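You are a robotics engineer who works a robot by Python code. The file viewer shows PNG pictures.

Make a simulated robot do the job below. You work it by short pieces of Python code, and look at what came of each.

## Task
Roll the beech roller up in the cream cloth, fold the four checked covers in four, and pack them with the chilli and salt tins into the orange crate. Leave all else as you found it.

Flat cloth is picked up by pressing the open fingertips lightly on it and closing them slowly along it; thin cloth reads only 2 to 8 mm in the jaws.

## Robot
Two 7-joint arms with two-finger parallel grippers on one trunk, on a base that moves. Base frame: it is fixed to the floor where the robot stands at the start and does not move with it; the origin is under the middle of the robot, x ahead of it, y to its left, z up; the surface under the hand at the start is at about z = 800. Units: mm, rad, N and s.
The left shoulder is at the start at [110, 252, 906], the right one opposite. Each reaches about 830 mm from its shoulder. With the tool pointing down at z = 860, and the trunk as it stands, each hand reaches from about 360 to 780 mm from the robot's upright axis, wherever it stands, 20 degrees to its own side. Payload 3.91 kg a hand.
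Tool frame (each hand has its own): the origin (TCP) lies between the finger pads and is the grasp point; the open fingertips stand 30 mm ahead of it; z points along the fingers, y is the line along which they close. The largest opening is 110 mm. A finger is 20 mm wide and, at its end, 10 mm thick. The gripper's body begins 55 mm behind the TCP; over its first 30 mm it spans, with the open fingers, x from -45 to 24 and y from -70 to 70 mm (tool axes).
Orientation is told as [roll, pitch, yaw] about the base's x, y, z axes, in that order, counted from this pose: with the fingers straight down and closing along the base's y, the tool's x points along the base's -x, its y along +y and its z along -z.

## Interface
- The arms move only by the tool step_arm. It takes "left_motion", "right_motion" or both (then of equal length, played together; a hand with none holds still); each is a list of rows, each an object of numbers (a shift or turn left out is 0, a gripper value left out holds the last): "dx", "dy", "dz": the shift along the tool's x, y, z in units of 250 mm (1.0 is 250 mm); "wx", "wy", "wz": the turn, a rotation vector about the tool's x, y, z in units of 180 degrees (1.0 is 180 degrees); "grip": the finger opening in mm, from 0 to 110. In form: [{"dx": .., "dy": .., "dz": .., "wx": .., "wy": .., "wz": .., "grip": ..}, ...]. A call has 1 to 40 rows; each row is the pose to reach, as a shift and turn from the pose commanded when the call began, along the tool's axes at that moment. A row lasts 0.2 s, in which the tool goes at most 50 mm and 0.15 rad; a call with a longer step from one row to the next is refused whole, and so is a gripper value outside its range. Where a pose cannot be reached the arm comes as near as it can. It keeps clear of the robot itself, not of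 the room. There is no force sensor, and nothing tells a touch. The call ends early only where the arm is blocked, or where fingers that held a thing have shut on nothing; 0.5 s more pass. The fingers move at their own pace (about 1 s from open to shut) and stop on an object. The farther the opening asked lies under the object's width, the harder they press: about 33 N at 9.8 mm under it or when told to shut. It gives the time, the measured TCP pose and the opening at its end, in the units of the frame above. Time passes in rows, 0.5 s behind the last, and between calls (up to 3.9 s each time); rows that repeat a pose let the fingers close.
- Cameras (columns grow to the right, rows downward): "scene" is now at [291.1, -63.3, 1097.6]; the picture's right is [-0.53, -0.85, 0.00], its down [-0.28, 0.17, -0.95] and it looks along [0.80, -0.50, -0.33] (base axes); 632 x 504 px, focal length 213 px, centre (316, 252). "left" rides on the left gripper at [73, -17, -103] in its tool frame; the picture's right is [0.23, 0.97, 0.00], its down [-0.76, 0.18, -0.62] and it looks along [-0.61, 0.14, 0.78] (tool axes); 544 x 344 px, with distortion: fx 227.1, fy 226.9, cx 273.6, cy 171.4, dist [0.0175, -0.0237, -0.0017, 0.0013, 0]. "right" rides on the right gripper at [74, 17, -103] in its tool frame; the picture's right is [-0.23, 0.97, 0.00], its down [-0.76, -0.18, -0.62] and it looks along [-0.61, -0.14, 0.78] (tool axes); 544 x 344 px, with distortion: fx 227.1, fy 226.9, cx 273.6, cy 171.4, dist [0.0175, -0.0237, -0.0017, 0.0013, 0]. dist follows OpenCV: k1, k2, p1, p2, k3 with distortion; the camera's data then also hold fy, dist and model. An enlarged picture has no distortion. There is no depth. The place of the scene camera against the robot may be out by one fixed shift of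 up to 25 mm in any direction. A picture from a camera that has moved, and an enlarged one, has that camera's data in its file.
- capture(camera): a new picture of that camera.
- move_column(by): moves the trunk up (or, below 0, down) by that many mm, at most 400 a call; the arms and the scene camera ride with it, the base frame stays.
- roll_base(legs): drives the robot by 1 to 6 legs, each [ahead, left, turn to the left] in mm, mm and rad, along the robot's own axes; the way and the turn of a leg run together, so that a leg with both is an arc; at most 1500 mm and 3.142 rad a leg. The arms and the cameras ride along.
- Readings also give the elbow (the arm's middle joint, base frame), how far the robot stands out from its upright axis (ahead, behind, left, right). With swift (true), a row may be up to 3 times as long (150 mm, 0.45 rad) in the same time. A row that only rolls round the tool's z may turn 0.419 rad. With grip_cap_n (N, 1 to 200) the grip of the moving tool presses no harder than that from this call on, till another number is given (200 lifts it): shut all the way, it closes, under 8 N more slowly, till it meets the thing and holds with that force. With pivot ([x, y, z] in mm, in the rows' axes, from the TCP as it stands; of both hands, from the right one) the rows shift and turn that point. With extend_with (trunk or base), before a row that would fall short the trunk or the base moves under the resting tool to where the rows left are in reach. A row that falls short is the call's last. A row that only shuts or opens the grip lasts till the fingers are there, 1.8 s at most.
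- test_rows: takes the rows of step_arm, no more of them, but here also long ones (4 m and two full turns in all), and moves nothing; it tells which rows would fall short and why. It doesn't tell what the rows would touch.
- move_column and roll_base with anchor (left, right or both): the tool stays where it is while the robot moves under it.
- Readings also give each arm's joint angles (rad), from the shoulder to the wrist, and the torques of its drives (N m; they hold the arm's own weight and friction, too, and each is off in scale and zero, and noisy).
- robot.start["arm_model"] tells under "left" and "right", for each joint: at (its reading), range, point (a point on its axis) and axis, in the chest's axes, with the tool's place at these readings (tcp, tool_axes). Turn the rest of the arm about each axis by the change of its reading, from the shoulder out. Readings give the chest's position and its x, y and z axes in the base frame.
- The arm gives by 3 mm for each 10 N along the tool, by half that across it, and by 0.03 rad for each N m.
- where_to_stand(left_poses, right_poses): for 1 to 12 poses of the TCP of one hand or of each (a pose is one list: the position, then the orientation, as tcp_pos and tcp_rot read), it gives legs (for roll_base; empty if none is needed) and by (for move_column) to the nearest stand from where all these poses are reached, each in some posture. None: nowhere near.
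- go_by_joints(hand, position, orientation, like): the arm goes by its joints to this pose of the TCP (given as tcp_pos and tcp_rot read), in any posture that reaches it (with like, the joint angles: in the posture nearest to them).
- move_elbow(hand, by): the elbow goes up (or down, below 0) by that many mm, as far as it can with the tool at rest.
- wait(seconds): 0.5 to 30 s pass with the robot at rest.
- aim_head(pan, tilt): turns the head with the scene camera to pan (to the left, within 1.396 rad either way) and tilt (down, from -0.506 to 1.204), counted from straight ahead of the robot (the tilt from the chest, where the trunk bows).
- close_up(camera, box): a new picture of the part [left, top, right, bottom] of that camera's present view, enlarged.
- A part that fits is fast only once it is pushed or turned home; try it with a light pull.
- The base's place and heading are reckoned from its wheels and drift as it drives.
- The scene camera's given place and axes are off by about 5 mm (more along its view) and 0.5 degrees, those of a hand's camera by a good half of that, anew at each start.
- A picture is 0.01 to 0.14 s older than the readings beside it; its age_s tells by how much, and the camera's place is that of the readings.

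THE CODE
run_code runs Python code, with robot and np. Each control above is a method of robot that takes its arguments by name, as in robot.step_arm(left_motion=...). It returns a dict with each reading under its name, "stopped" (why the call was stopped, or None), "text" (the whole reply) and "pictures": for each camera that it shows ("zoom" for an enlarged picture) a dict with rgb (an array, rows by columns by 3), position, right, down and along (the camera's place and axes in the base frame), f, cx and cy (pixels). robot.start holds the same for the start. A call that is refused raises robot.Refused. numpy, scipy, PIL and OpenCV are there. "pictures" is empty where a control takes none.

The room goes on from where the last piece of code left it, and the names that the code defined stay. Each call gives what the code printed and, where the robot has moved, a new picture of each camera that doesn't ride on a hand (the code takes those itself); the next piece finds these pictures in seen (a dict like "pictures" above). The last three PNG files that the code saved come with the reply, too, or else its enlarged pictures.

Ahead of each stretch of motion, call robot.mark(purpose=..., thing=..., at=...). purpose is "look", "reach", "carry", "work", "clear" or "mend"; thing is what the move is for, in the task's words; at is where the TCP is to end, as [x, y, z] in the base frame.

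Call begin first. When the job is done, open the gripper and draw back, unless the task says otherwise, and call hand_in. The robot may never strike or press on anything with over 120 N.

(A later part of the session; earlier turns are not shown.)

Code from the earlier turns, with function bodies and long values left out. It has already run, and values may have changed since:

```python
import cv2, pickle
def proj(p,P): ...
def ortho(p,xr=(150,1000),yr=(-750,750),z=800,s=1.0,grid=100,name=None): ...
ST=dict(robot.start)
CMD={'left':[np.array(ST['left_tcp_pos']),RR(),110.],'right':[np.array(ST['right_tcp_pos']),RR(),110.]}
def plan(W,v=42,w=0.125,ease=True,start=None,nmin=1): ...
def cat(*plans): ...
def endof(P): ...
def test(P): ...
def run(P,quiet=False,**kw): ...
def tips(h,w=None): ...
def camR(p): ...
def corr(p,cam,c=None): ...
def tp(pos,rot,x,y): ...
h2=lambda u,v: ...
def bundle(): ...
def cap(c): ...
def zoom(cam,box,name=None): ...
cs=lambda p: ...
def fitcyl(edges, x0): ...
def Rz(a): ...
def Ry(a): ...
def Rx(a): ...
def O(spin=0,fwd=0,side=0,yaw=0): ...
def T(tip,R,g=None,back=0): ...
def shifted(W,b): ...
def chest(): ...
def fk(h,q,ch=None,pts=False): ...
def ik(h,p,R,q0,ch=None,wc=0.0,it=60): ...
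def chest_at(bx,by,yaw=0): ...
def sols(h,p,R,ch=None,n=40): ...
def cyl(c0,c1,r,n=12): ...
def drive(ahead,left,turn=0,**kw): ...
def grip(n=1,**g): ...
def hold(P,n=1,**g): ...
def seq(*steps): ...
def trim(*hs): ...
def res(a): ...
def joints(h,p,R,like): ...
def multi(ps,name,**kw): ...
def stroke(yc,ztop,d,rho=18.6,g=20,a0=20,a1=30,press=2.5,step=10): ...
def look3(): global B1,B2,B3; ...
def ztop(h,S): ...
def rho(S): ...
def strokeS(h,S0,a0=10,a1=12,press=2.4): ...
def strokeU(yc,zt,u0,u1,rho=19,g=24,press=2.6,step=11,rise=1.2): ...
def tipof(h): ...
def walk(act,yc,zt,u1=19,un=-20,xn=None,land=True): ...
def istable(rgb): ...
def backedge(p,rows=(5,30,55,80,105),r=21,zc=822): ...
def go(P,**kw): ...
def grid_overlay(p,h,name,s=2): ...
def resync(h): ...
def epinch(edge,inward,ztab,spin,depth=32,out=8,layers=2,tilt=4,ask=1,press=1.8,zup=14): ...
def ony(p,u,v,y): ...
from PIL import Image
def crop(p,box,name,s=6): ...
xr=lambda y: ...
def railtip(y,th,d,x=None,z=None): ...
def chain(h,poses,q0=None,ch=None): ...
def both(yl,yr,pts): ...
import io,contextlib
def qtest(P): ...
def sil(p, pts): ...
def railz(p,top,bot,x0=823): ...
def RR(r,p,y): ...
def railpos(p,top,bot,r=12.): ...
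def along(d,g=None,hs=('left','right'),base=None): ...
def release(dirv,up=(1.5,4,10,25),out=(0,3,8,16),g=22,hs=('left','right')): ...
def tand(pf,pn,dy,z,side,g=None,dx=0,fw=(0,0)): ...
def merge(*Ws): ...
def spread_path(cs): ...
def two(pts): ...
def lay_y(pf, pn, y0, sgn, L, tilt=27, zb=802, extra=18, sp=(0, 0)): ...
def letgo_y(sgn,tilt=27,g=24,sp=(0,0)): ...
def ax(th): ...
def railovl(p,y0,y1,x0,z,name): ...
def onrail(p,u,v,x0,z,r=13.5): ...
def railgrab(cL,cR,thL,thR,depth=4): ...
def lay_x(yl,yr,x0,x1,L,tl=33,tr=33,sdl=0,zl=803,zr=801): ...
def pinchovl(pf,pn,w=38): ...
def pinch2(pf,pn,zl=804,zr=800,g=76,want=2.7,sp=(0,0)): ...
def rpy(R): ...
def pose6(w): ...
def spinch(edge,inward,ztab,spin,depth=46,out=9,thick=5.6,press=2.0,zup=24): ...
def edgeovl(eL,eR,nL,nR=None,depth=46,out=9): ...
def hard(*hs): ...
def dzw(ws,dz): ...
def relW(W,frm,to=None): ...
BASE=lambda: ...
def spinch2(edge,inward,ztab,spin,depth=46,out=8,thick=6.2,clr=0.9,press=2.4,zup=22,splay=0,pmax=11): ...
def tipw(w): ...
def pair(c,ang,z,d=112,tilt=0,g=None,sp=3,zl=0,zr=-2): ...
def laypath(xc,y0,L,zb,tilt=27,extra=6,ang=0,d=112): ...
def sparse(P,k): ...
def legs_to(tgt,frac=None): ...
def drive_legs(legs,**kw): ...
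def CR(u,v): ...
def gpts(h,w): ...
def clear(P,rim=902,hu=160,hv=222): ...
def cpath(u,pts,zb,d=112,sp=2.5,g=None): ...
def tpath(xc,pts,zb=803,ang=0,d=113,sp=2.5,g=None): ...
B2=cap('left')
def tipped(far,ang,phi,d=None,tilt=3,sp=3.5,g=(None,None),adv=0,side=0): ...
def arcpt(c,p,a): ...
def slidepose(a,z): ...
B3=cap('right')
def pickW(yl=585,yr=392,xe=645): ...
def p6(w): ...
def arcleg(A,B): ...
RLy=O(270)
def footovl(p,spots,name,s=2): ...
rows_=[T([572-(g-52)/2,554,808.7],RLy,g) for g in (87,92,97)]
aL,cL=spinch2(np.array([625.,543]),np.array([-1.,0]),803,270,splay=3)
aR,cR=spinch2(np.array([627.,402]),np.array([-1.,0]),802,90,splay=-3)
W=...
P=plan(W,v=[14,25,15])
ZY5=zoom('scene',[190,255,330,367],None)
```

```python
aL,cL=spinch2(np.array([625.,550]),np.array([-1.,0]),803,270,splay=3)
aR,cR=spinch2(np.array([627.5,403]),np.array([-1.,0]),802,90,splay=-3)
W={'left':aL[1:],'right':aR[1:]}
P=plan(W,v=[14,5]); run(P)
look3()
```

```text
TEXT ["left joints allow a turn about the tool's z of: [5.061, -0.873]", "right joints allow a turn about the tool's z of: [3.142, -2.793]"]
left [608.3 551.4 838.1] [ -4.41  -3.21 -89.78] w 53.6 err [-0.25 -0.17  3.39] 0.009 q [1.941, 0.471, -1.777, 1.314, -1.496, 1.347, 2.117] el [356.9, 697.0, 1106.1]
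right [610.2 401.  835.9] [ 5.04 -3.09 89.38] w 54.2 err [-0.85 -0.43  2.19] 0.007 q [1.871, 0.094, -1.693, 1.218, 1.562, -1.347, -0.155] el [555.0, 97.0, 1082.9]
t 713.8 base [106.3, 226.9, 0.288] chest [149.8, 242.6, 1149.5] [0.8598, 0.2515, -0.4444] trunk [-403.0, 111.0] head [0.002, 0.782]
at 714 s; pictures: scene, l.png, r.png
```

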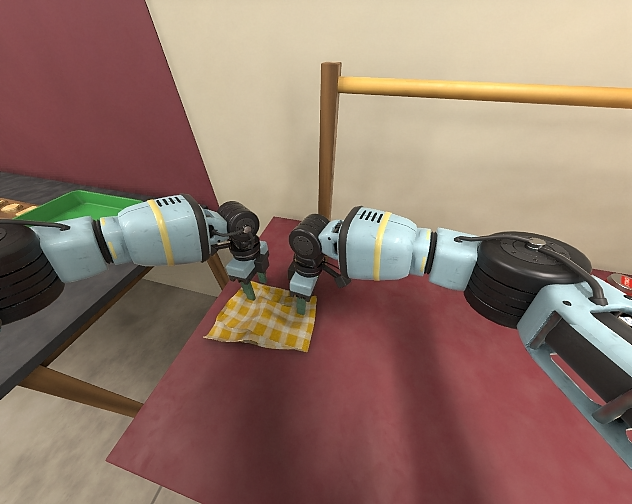

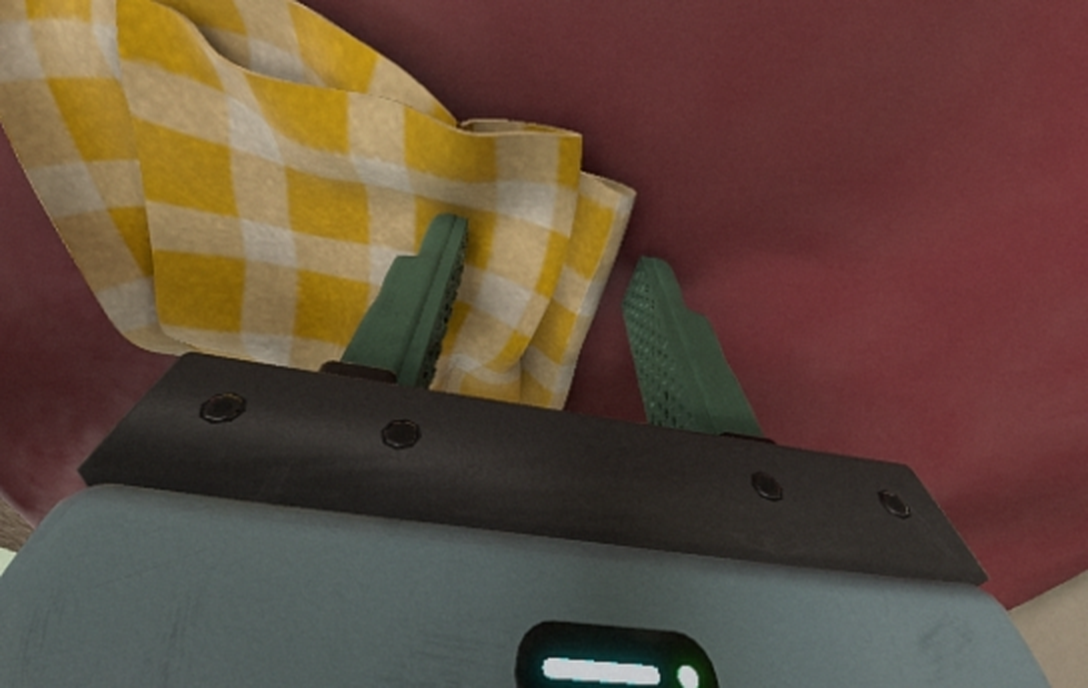

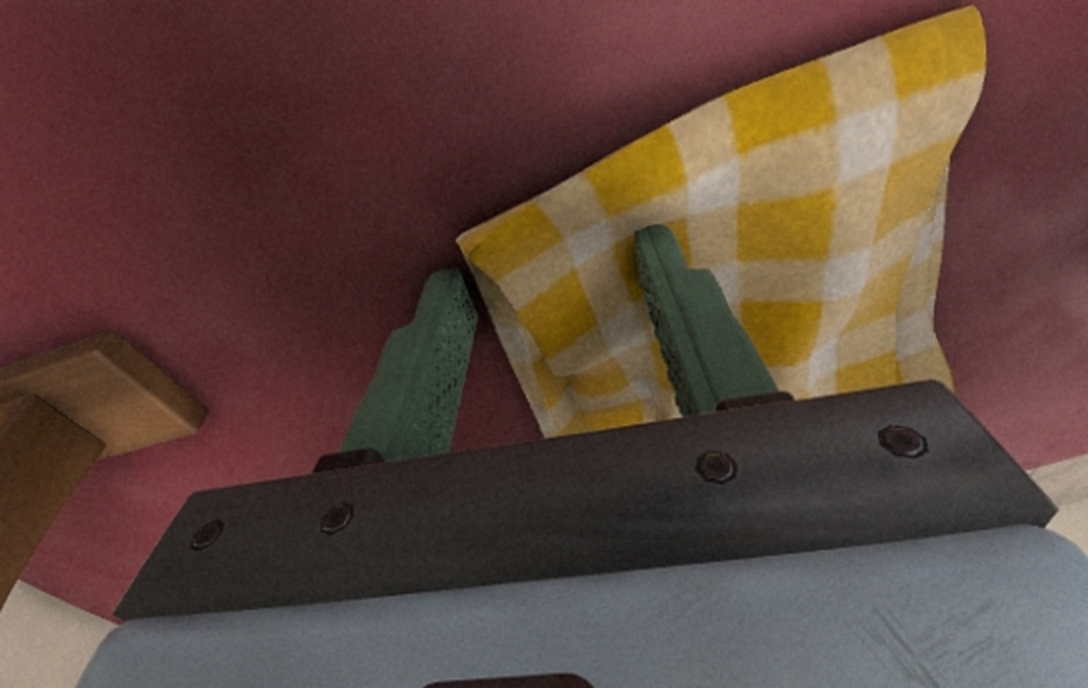

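```python
robot.mark(purpose='carry',thing='yellow checked cover',at=[575,550,895])
aL,cL=spinch2(np.array([625.,550]),np.array([-1.,0]),803.5,270,splay=3,thick=6.6,clr=0.5)
run({'left':cL,'right':cR})
print(ST['left_gripper_width'],ST['right_gripper_width'])
look3()
```

```text
TEXT ["left joints allow a turn about the tool's z of: [5.061, -0.873]", "right joints allow a turn about the tool's z of: [3.142, -2.793]"]
left [589.2 550.5 840.1] [-11.4   -3.09 -89.61] w 3.6 err [ 0.48 -1.07  1.6 ] 0.008 q [1.944, 0.463, -1.778, 1.3, -1.431, 1.452, 2.107] el [359.9, 694.1, 1104.9]
right [591.2 401.2 837.1] [11.29 -2.92 89.21] w 11.2 err [-0.02 -0.23  0.5 ] 0.006 q [1.861, 0.094, -1.674, 1.213, 1.656, -1.382, -0.176] el [555.1, 96.9, 1079.0]
t 716.4 base [106.4, 226.9, 0.288] chest [150.7, 243.2, 1148.4] [0.8588, 0.2511, -0.4466] trunk [-403.0, 111.0] head [0.002, 0.782]
3.6 11.2
at 716 s; pictures: scene, l.png, r.png
```

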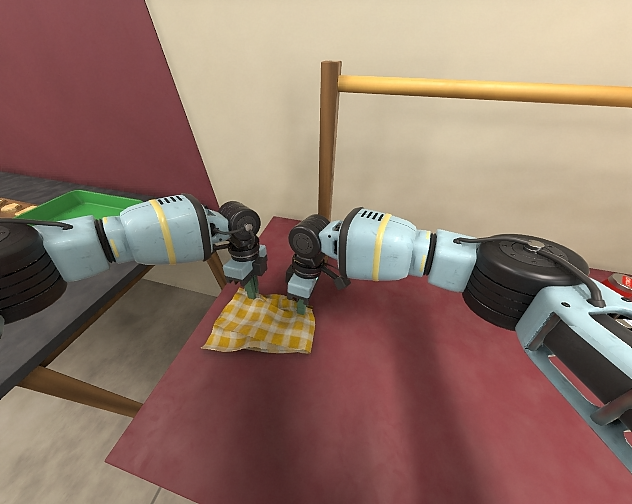

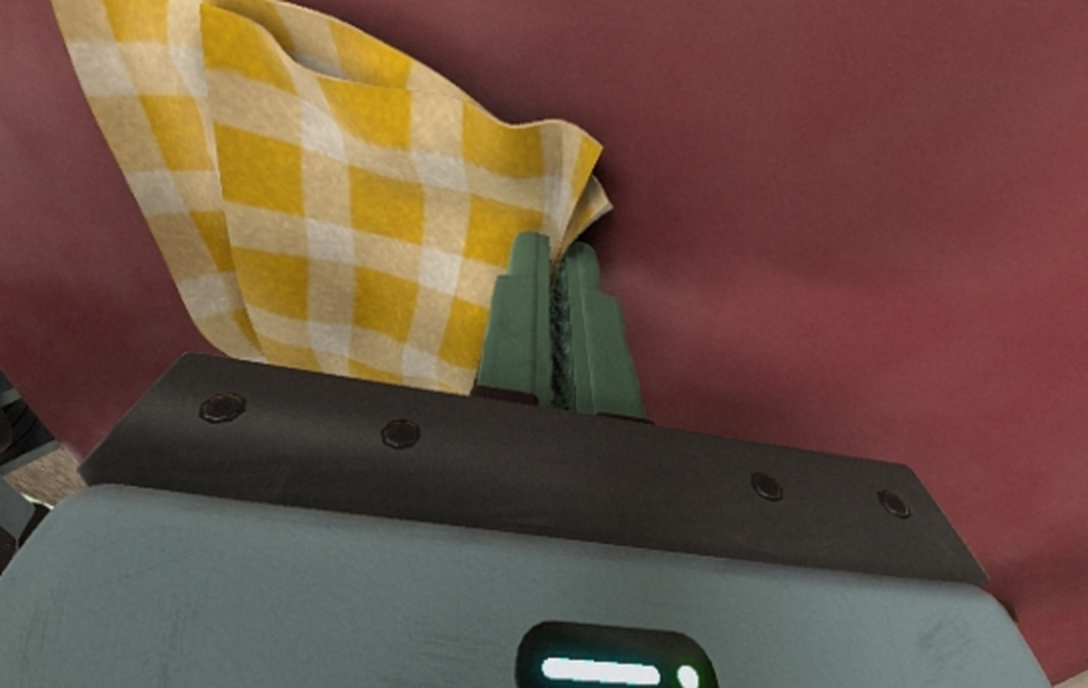

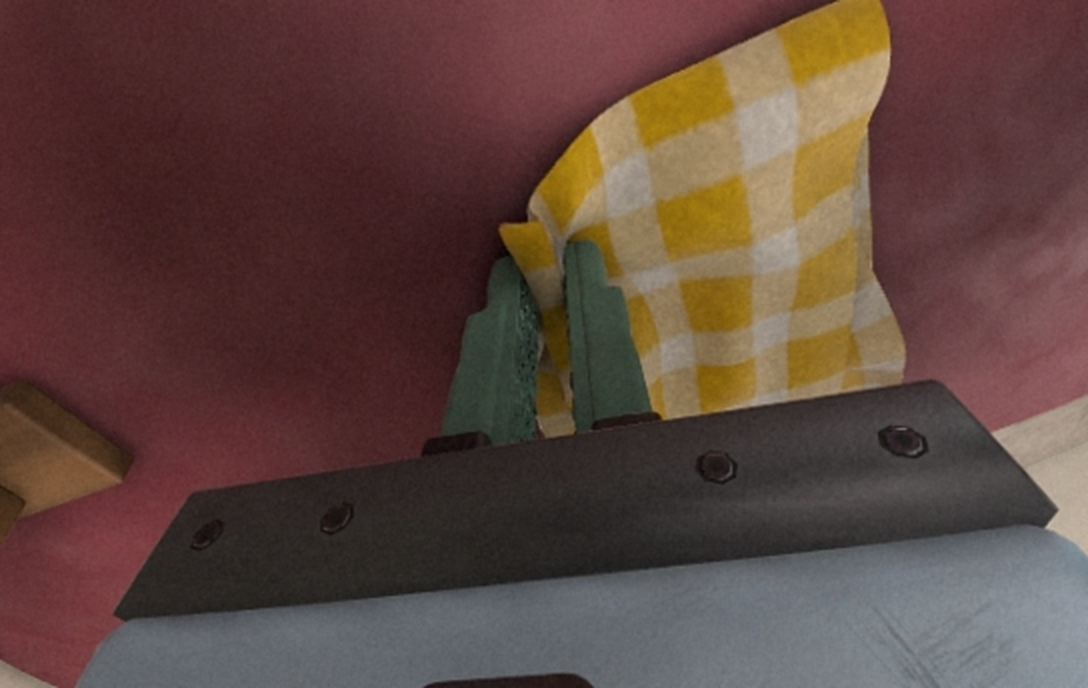

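```python
ZY5=zoom('scene',[190,260,330,372],None); Image.fromarray(ZY5['rgb']).resize((948,756),Image.LANCZOS).save('s.png')
z=zoom('left',[210,50,350,139],None); Image.fromarray(z['rgb']).resize((1088,688),Image.LANCZOS).save('zl.png')
z=zoom('right',[200,80,380,194],None); Image.fromarray(z['rgb']).resize((1088,688),Image.LANCZOS).save('zr.png')
```

```text
at 716 s; pictures: s.png, zl.png, zr.png
```

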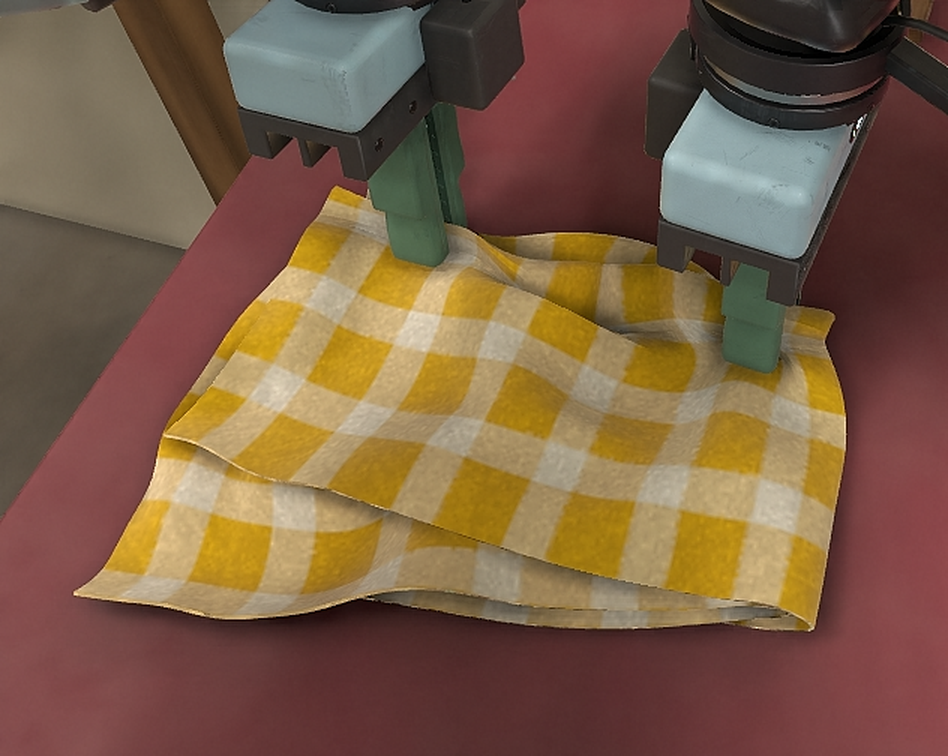

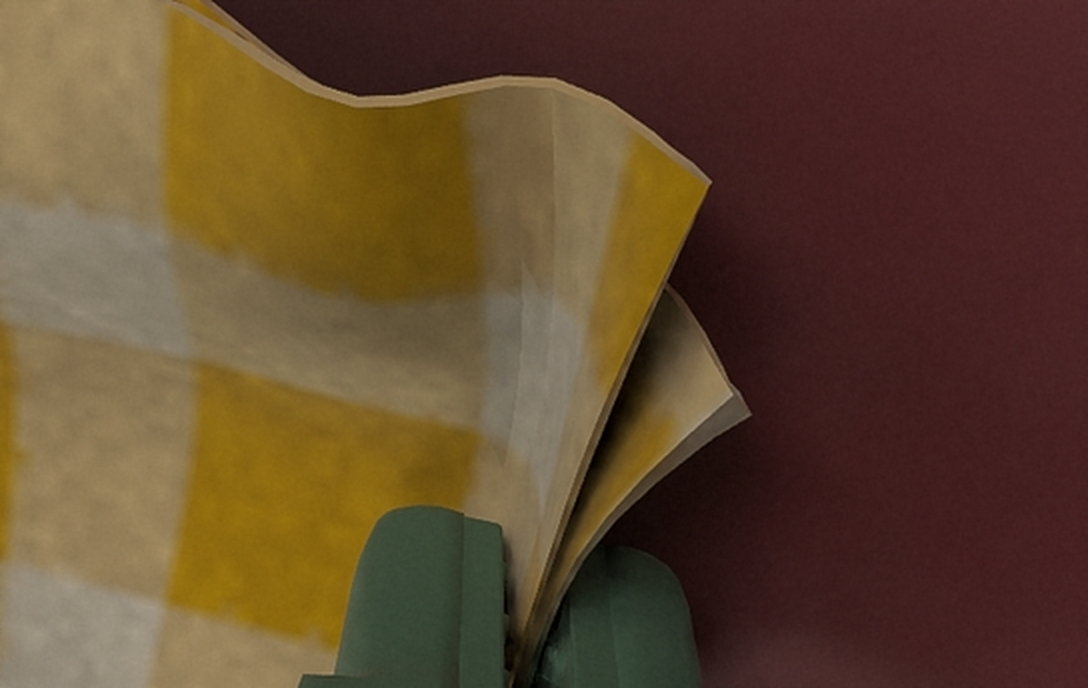

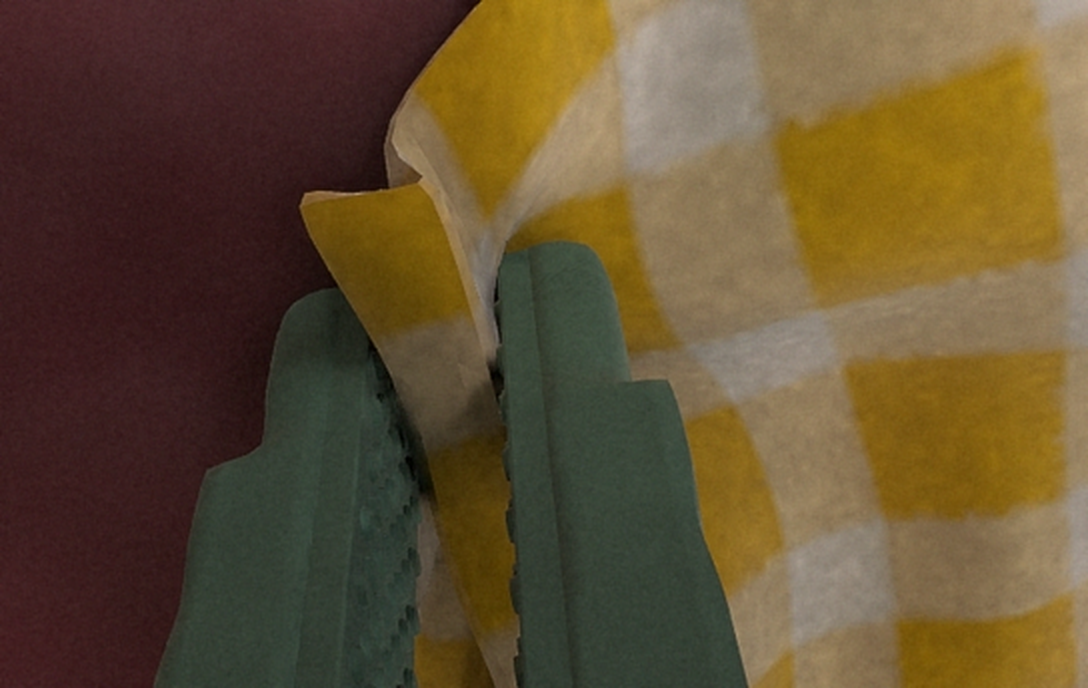

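```python
tl=tipof('left'); tr=tipof('right'); print(tl,tr)
RLp=O(270,-6,-3); RRp=O(90,-6,3)
print(RLp[:,2],RRp[:,2],CMD['left'][1][:,2])
W={'left':[T(tl+[-4,0,22],CMD['left'][1],1),T(tl+[-16,0,62],RLp,1)],'right':[T(tr+[-4,0,22],CMD['right'][1],1),T(tr+[-16,0,62],RRp,1)]}
P=plan(W,v=[10,16]); run(P)
ZY5=zoom('scene',[190,250,330,362],None); Image.fromarray(ZY5['rgb']).resize((948,756),Image.LANCZOS).save('s.png')
look3()
```

```text
[583.   550.   809.09] [585.5  403.   807.19]
[-0.1  -0.05 -0.99] [-0.1   0.05 -0.99] [-0.19 -0.05 -0.98]
TEXT ["left joints allow a turn about the tool's z of: [5.236, -0.698]", "right joints allow a turn about the tool's z of: [2.967, -2.967]"]
left [569.7 551.5 900.7] [ -6.02  -3.44 -89.9 ] w 3.2 err [-0.44 -0.06 -0.19] 0.008 q [2.063, 0.59, -1.765, 1.546, -1.428, 1.44, 2.218] el [333.0, 725.9, 1143.0]
right [573.  400.7 899.7] [ 6.19 -2.98 90.13] w 9.0 err [ 0.36 -0.74  0.71] 0.004 q [1.981, 0.134, -1.656, 1.414, 1.644, -1.421, -0.021] el [563.0, 85.1, 1120.0]
t 718.1 base [106.4, 226.9, 0.288] chest [150.8, 243.2, 1148.8] [0.859, 0.2511, -0.4461] trunk [-403.0, 111.0] head [0.002, 0.782]
at 718 s; pictures: scene, s.png, l.png, r.png
```

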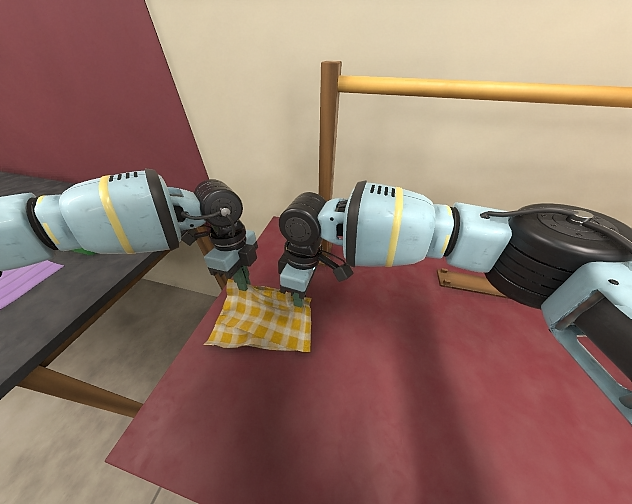

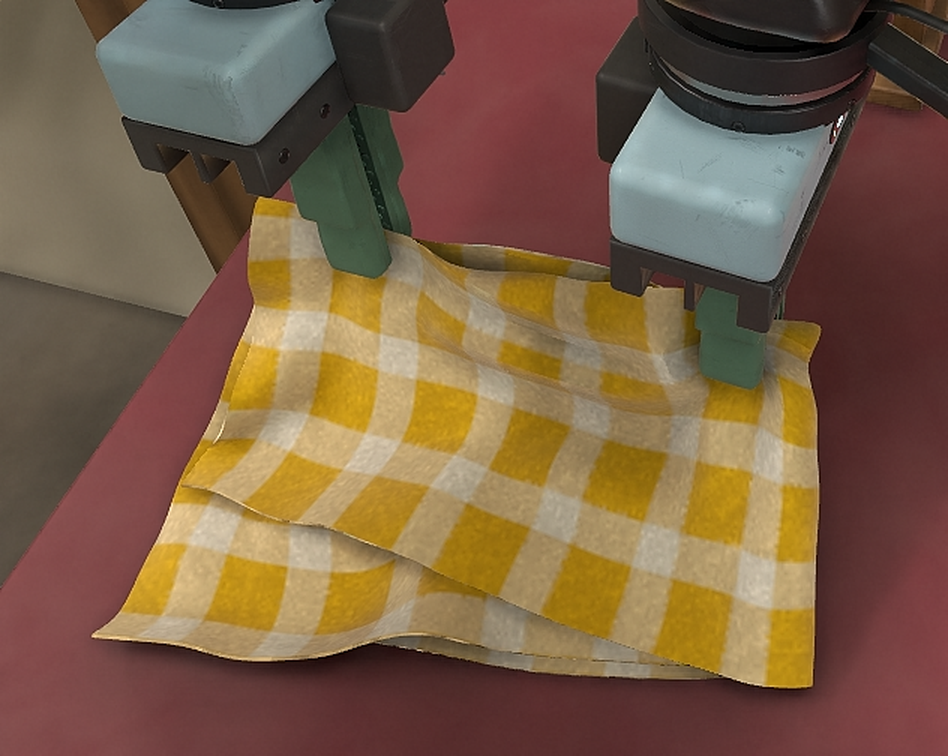

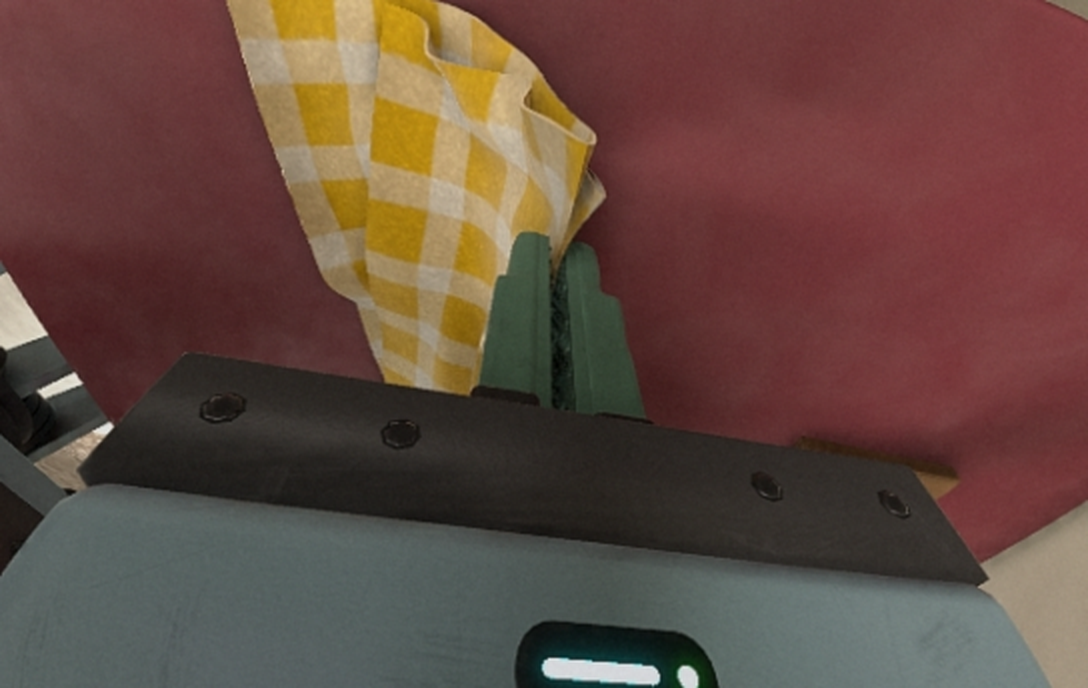

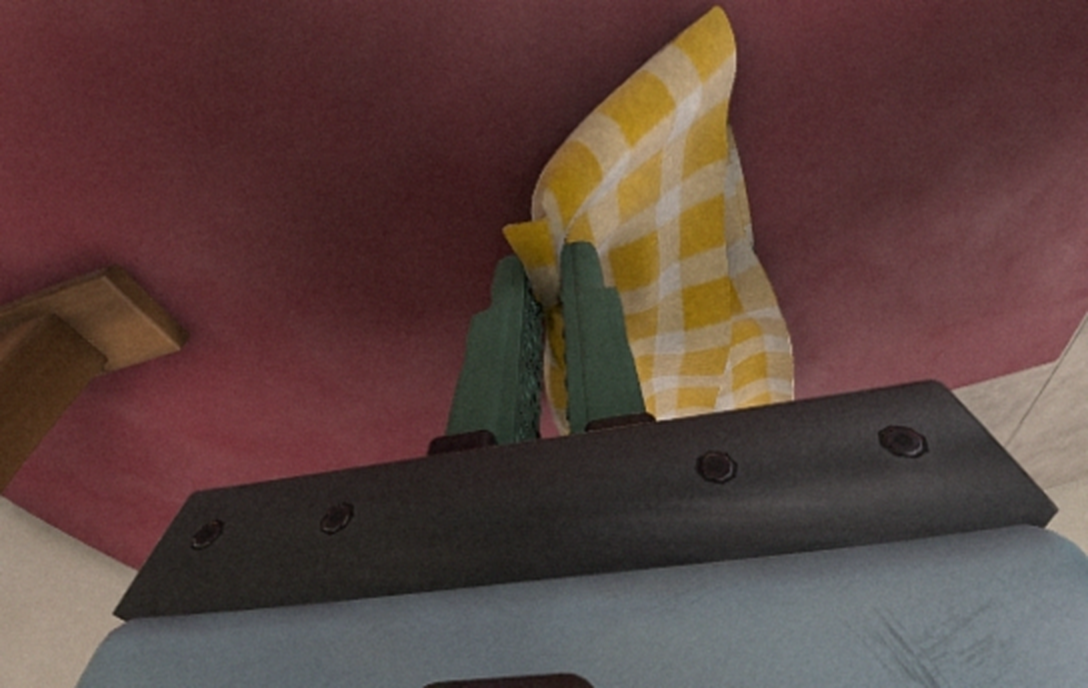

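```python
def layW(c0,e,ang,zs=830,d=147,L=128,zc=1085,sp=3):
    # c0: xy where the hem touches; e: unit drag direction
    e=np.array(e,float); a=np.radians(ang-90); side=np.array([np.cos(a),np.sin(a)])
    sg=-np.sign(side@e)   # fingers point back along the drag
    pts=[(-18,zc-zs,0),(-14,L+32,0),(10,L-12,6),(42,78,12),(80,36,18),(L-10,14,20)]
    W={'left':[],'right':[]}
    for s,z,t in pts:
        w=pair(np.array(c0)+e*s,ang,zs+z,d=d,tilt=sg*t,g=1,sp=sp)
        for h in W: W[h]+=w[h]
    return W
eu=np.array([np.cos(np.radians(3.6)),np.sin(np.radians(3.6))]); ev=np.array([-eu[1],eu[0]])
cur={h:T(tipof(h),CMD[h][1],1) for h in ['left','right']}
up=pair(np.array([530,476]),90,1000,d=147,g=1)
def tst(Wl,st_,mid=None):
    Wr=relW(Wl,st_)
    W={h:up[h]+(mid[h] if mid else [])+Wr[h] for h in up}
    P=plan(W,v=48,w=0.14,ease=False)
    print(st_,len(P['left']),end=' '); 
    with contextlib.redirect_stdout(io.StringIO()) as f: test(P)
    print(f.getvalue()[:260].strip())
Wfar=layW([478,-665],eu,93.6); Wnear=layW([625,-655],-eu,93.6)
for st_ in [(100,-505,0),(100,-505,-0.15),(100,-505,0.12),(20,-600,0)]:
    tst(Wfar,st_); tst(Wnear,st_)
```

```text
(100, -505, 0) 23 23 rows: left hand would fall short: row 14, 15, 16, 17 (row 14: the arm would meet the robot's body; short by 3.0 mm and 0.017 rad; the last pose is in reach with the trunk moved by -250.0 mm; with extend_with the robot looks for a place from which the rows a
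(100, -505, 0) 22 22 rows: left hand would fall short: row 22 (row 22: joint 6, 7 at its end (1 is at the shoulder); short by 12.0 mm and 0.017 rad; another posture of the arm reaches the last pose; with extend_with the robot looks for a place from which the rows are in reach)
(100, -505, -0.15) 21 21 rows: left hand would fall short: row 12, 13, 14, 15 (row 12: joint 1, 7 at its end (1 is at the shoulder); short by 13.0 mm and 0.07 rad; the last pose is in reach with the trunk moved by -250.0 mm; with extend_with the robot looks for a place from which t
(100, -505, -0.15) 20 20 rows: left hand would fall short: row 17, 18, 19, 20 (row 17: the arm would meet the robot's body; short by 7.0 mm and 0.017 rad; another posture of the arm reaches the last pose; with extend_with the robot looks for a place from which the rows are in reach
(100, -505, 0.12) 25 25 rows: left hand would fall short: row 19, 20, 21, 22, 23, 24, 25 (row 19: the arm would meet the robot's body; short by 28.0 mm and 0.035 rad; no clear posture reaches the last pose from here; it does with the base 100.0 mm ahead and 0.0 to the left and the
(100, -505, 0.12) 24 24 rows: left hand would fall short: row 13, 14, 15, 16, 17 (row 13: the arm would meet the robot's body; short by 4.0 mm and 0.0 rad; another posture of the arm reaches the last pose; with extend_with the robot looks for a place from which the rows are in rea
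(20, -600, 0) 19 19 rows: every row is in reach
(20, -600, 0) 21 21 rows: every row is in reach
at 718 s; pictures: scene
```

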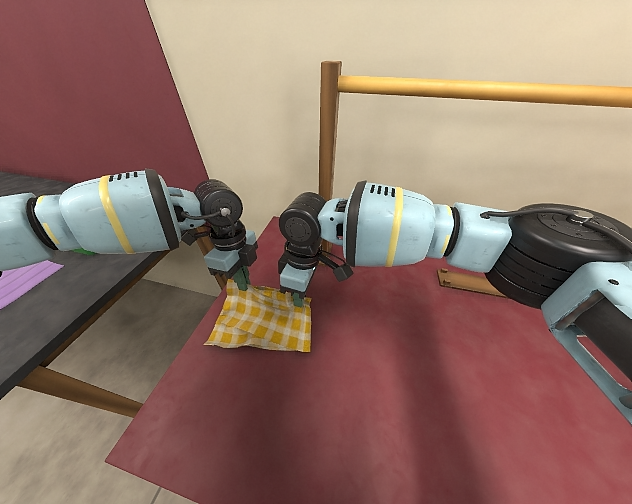

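```python
def layW2(c0,e,ang,**kw):
    W=layW(c0,e,ang,**kw); e=np.array(e,float)
    a=np.radians(ang-90); side=np.array([np.cos(a),np.sin(a)]); sg=-np.sign(side@e)
    for s,z,t,g in [(135,18,20,26),(160,50,14,28),(165,130,5,28)]:
        w=pair(np.array(c0)+e*s,ang,830+z,d=147,tilt=sg*t,g=g,sp=3)
        for h in W: W[h]+=w[h]
    return W
Wfar=layW2([478,-650],eu,93.6); Wnear=layW2([622,-642],-eu,93.6)
for nm,W_ in [('far',Wfar),('near',Wnear)]:
    P=plan({h:W_[h][1:] for h in W_},start={h:W_[h][0] for h in W_},v=20); print(nm,clear(P))
for st_ in [(30,-550,0),(10,-545,0),(50,-540,-0.05),(30,-545,-0.08),(60,-520,-0.08)]:
    tst(Wfar,st_); tst(Wnear,st_)
```

```text
far {'left': 18.7, 'right': 17.3}
near {'left': 2.7, 'right': 2.7}
(30, -550, 0) 25 25 rows: left hand would fall short: row 22 (row 22: the arm would meet the robot's body; short by 18.0 mm and 0.035 rad; another posture of the arm reaches the last pose; with extend_with the robot looks for a place from which the rows are in reach)
(30, -550, 0) 26 26 rows: left hand would fall short: row 24, 25, 26 (row 24: joint 6, 7 at its end (1 is at the shoulder); short by 24.0 mm and 0.052 rad; the last pose is in reach with the trunk moved by -100.0 mm; with extend_with the robot looks for a place from which the
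(10, -545, 0) 25 25 rows: left hand would fall short: row 20, 21, 22, 23, 24 (row 20: the arm would meet the robot's body; short by 5.0 mm and 0.0 rad; another posture of the arm reaches the last pose; with extend_with the robot looks for a place from which the rows are in rea
(10, -545, 0) 27 27 rows: left hand would fall short: row 13, 26, 27 (row 13: the arm would meet the robot's body; short by 5.0 mm and 0.017 rad; the last pose is in reach with the trunk moved by -150.0 mm; with extend_with the robot looks for a place from which the rows are i
(50, -540, -0.05) 25 25 rows: every row is in reach
(50, -540, -0.05) 26 26 rows: left hand would fall short: row 23, 24, 25, 26 (row 23: joint 6, 7 at its end (1 is at the shoulder); short by 19.0 mm and 0.035 rad; the last pose is in reach with the trunk moved by -50.0 mm; with extend_with the robot looks for a place from which t
(30, -545, -0.08) 24 24 rows: every row is in reach
(30, -545, -0.08) 26 26 rows: left hand would fall short: row 23, 24, 25, 26 (row 23: joint 6, 7 at its end (1 is at the shoulder); short by 10.0 mm and 0.017 rad; the last pose is in reach with the trunk moved by -50.0 mm; with extend_with the robot looks for a place from which t
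(60, -520, -0.08) 26 26 rows: every row is in reach
(60, -520, -0.08) 26 26 rows: left hand would fall short: row 22, 23, 24, 25, 26 (row 22: joint 6, 7 at its end (1 is at the shoulder); short by 8.0 mm and 0.0 rad; the last pose is in reach with the trunk moved by -50.0 mm; with extend_with the robot looks for a place from which
at 718 s; pictures: scene
```

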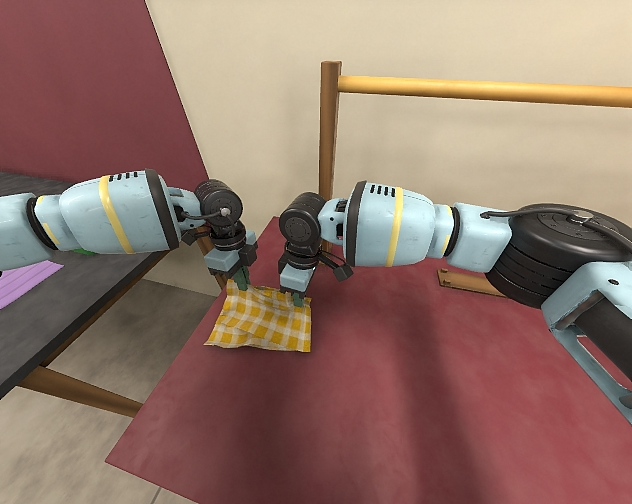

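```python
standL=(50,-528,-0.08)
robot.mark(purpose='carry',thing='yellow checked cover',at=[610,-570,875])
Wc=relW({h:Wfar[h][:1] for h in Wfar},standL)
print([tipw(Wc[h][0]) for h in Wc])
W={'left':[],'right':[]}
for x_,z_,t_ in [(538,912,-4),(505,952,-2),(495,995,0)]:
    w=pair(np.array([x_,476.5]),90,z_,d=147,tilt=t_,g=1,sp=3)
    for h in W: W[h]+=w[h]
P=plan(W,v=[20,22,22]); test(P)
P2=plan({h:Wc[h]+relW(Wfar,standL)[h][1:] for h in Wc},start=endof(P),v=45,w=0.14,ease=False)
test(cat(P,P2))
run(P)
ZY5=zoom('scene',[150,190,370,366],None); Image.fromarray(ZY5['rgb']).resize((948,756),Image.LANCZOS).save('s.png')
look3()
```

```text
[array([ 502.58,  326.31, 1085.  ]), array([ 563.97,  192.74, 1083.  ])]
9 rows: every row is in reach
36 rows: every row is in reach
TEXT ["left joints allow a turn about the tool's z of: [5.411, -0.524]", "right joints allow a turn about the tool's z of: [3.142, -3.316]"]
left [ 495.   552.3 1025. ] [ -0.11  -3.27 -89.9 ] w 3.2 err [-0.    0.73  0.04] 0.005 q [2.278, 0.817, -1.644, 1.941, -1.339, 1.567, 2.41] el [268.0, 770.9, 1198.0]
right [ 495.9  400.8 1023.5] [ 0.29 -3.09 90.01] w 9.0 err [ 0.9  -0.63  0.54] 0.005 q [2.201, 0.12, -1.531, 1.695, 1.733, -1.555, 0.295] el [558.0, 89.0, 1196.1]
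t 720.4 base [106.4, 226.9, 0.288] chest [150.9, 243.2, 1148.4] [0.8587, 0.2511, -0.4467] trunk [-403.0, 111.0] head [0.002, 0.782]
at 721 s; pictures: scene, s.png, l.png, r.png
```

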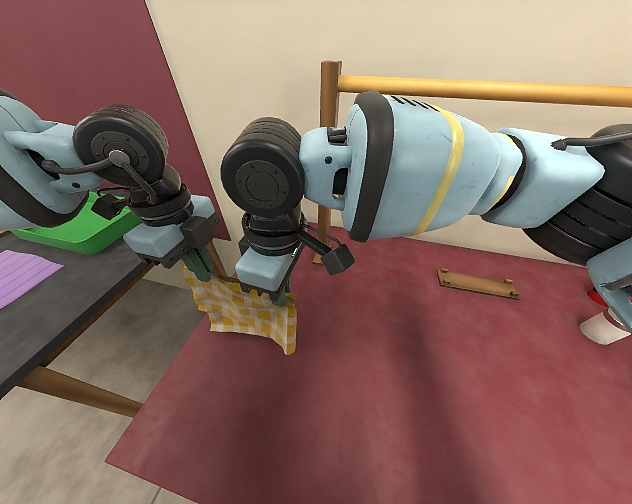

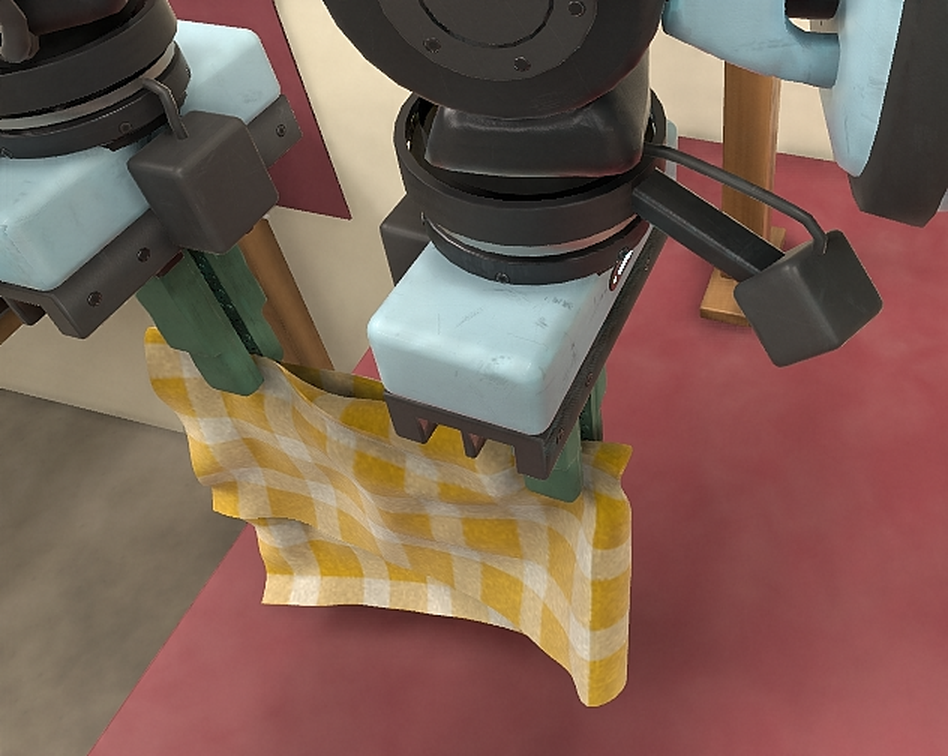

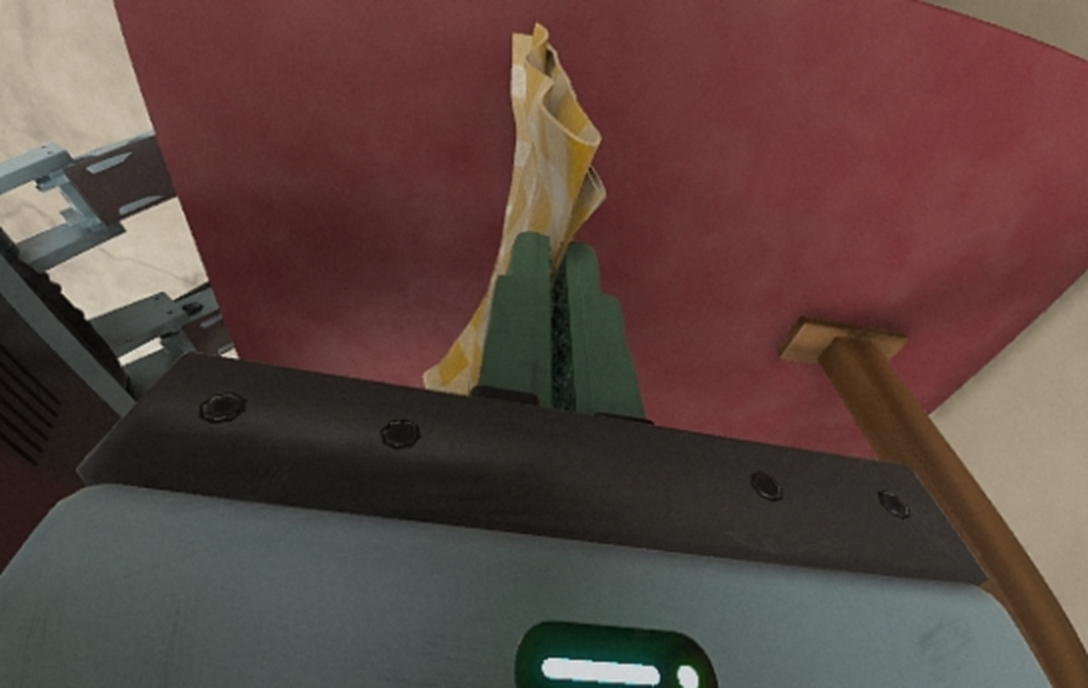

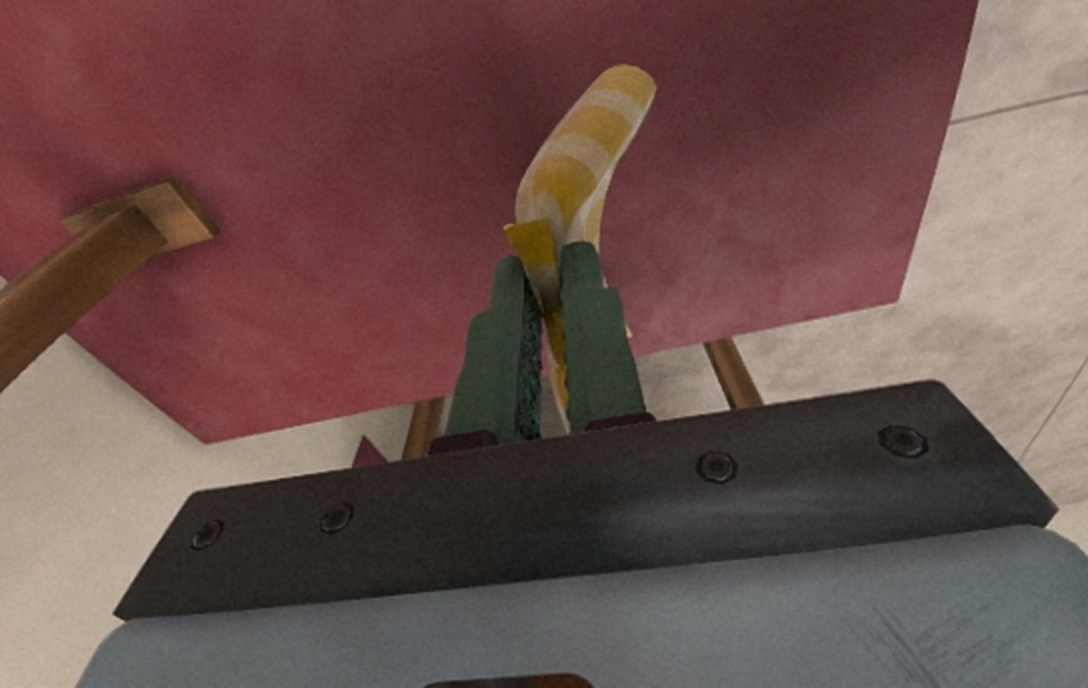

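```python
midW=pair(np.array([515,385]),101,1050,d=147,tilt=0,g=1,sp=3)
P=plan({h:midW[h]+Wc[h] for h in Wc},v=34,w=0.1); test(P); run(P,quiet=True)
print(ST['stopped'],ST['left_gripper_width'],ST['right_gripper_width'])
legs=[arcleg(BASE(),standL)]; print(legs)
drive_legs(legs)
trim('left','right')
print(BASE(),tipof('left'),tipof('right'))
look3()
```

```text
9 rows: every row is in reach
None 3.2 5.6
[[-135.23559341725112, -749.2864290683411, -0.368]]
left [ 452.  -587.4 1116.4] [ -0.29  -3.27 -85.77] w 3.2 err [-0.74  3.83  1.44] 0.017 q [2.836, 0.161, -1.97, 1.737, -0.78, 1.232, 3.011] el [372.2, -285.0, 1370.9]
right [ 461.7 -738.7 1113. ] [ 0.17 -3.32 93.62] w 5.6 err [0.28 2.42 0.04] 0.008 q [2.276, 0.726, -1.356, 1.953, 1.918, -1.792, -0.417] el [333.0, -1014.0, 1211.0]
t 731.3 base [47.7, -540.9, -0.085] chest [93.2, -542.5, 1148.9] [0.8922, -0.0715, -0.446] trunk [-403.0, 111.0] head [0.002, 0.782]
[  47.7  -540.9    -0.09] [ 452.09 -588.97 1086.44] [ 461.61 -737.13 1083.04]
at 732 s; pictures: scene, l.png, r.png
```

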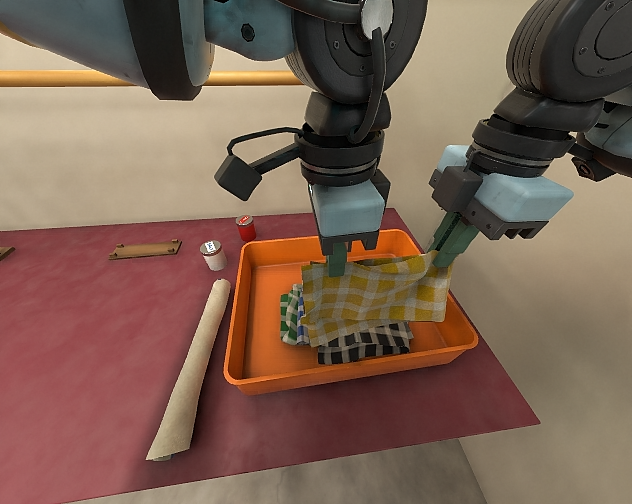

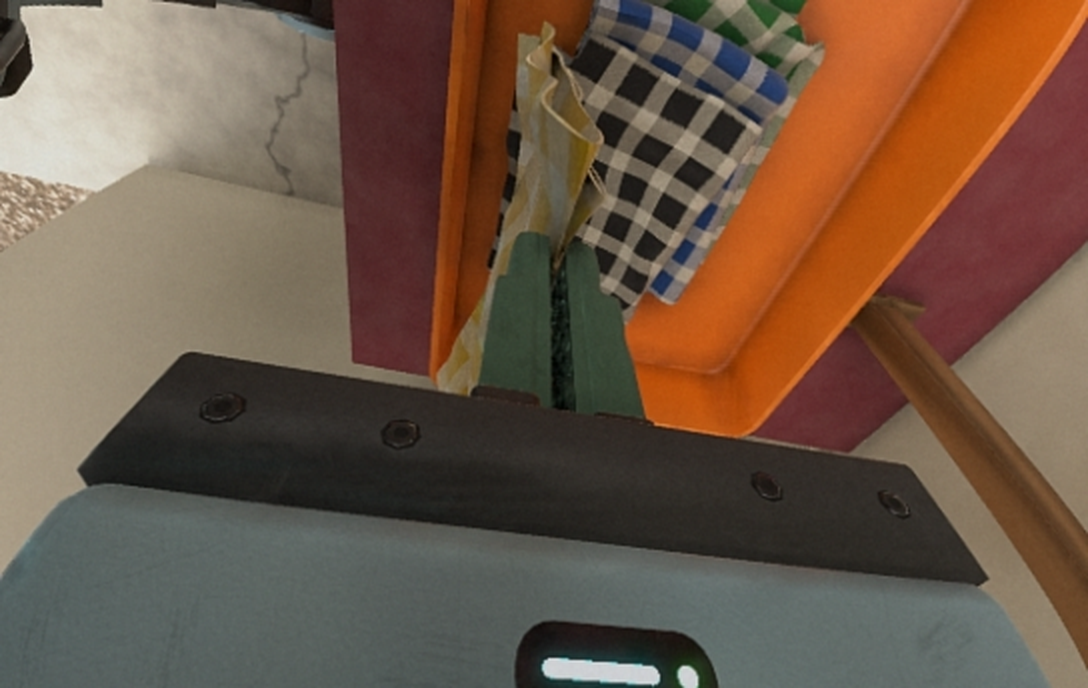

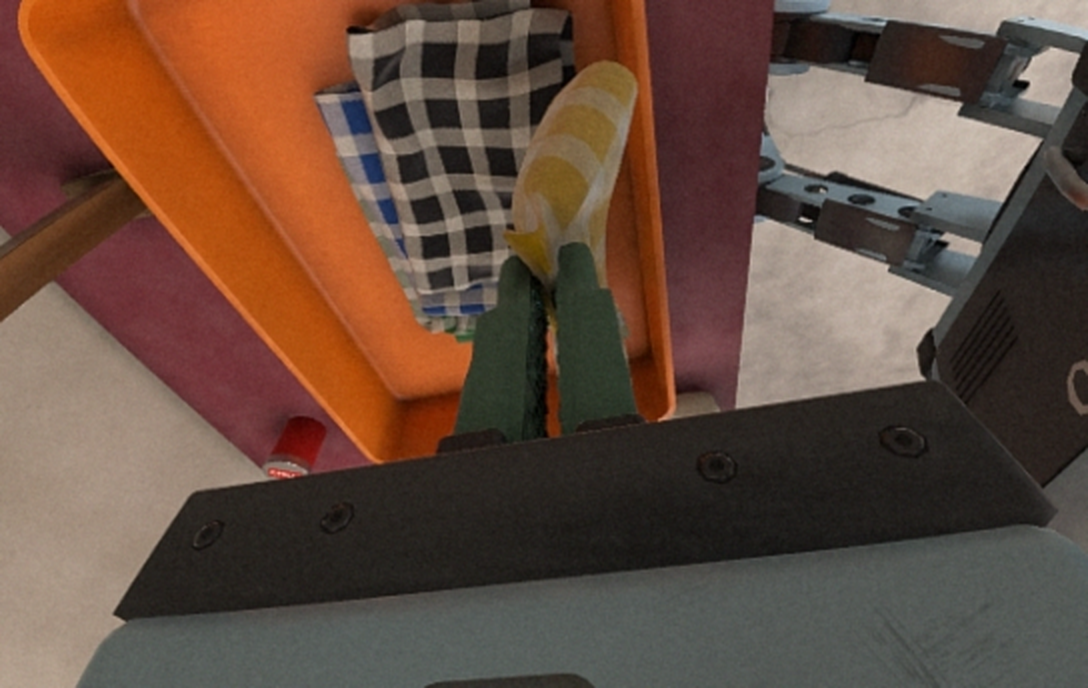

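```python
def rimovl(p,name,s=2):
    im=cv2.resize(p['rgb'],None,fx=s,fy=s,interpolation=cv2.INTER_CUBIC).copy()
    pts=[]
    for (u0,v0),(u1,v1) in [((-160,-222),(160,-222)),((160,-222),(160,222)),((160,222),(-160,222)),((-160,222),(-160,-222))]:
        for t in np.linspace(0,1,30):
            xy=CR(u0+(u1-u0)*t,v0+(v1-v0)*t); q=np.ravel(proj(p,np.array([xy[0],xy[1],902.])))[:2]*s
            if np.all(np.abs(q)<5000): cv2.circle(im,(int(q[0]),int(q[1])),2,(0,0,255),-1)
    Image.fromarray(im).save(name)
ZC=zoom('scene',[200,200,500,439],None); rimovl(ZC,'s.png',1.5)
ortho(B2,(380,780),(-880,-380),z=825,s=2,grid=50,name='o1.png')
ortho(B3,(380,780),(-880,-380),z=825,s=2,grid=50,name='o2.png')
```

```text
at 732 s; pictures: s.png, o1.png, o2.png
```

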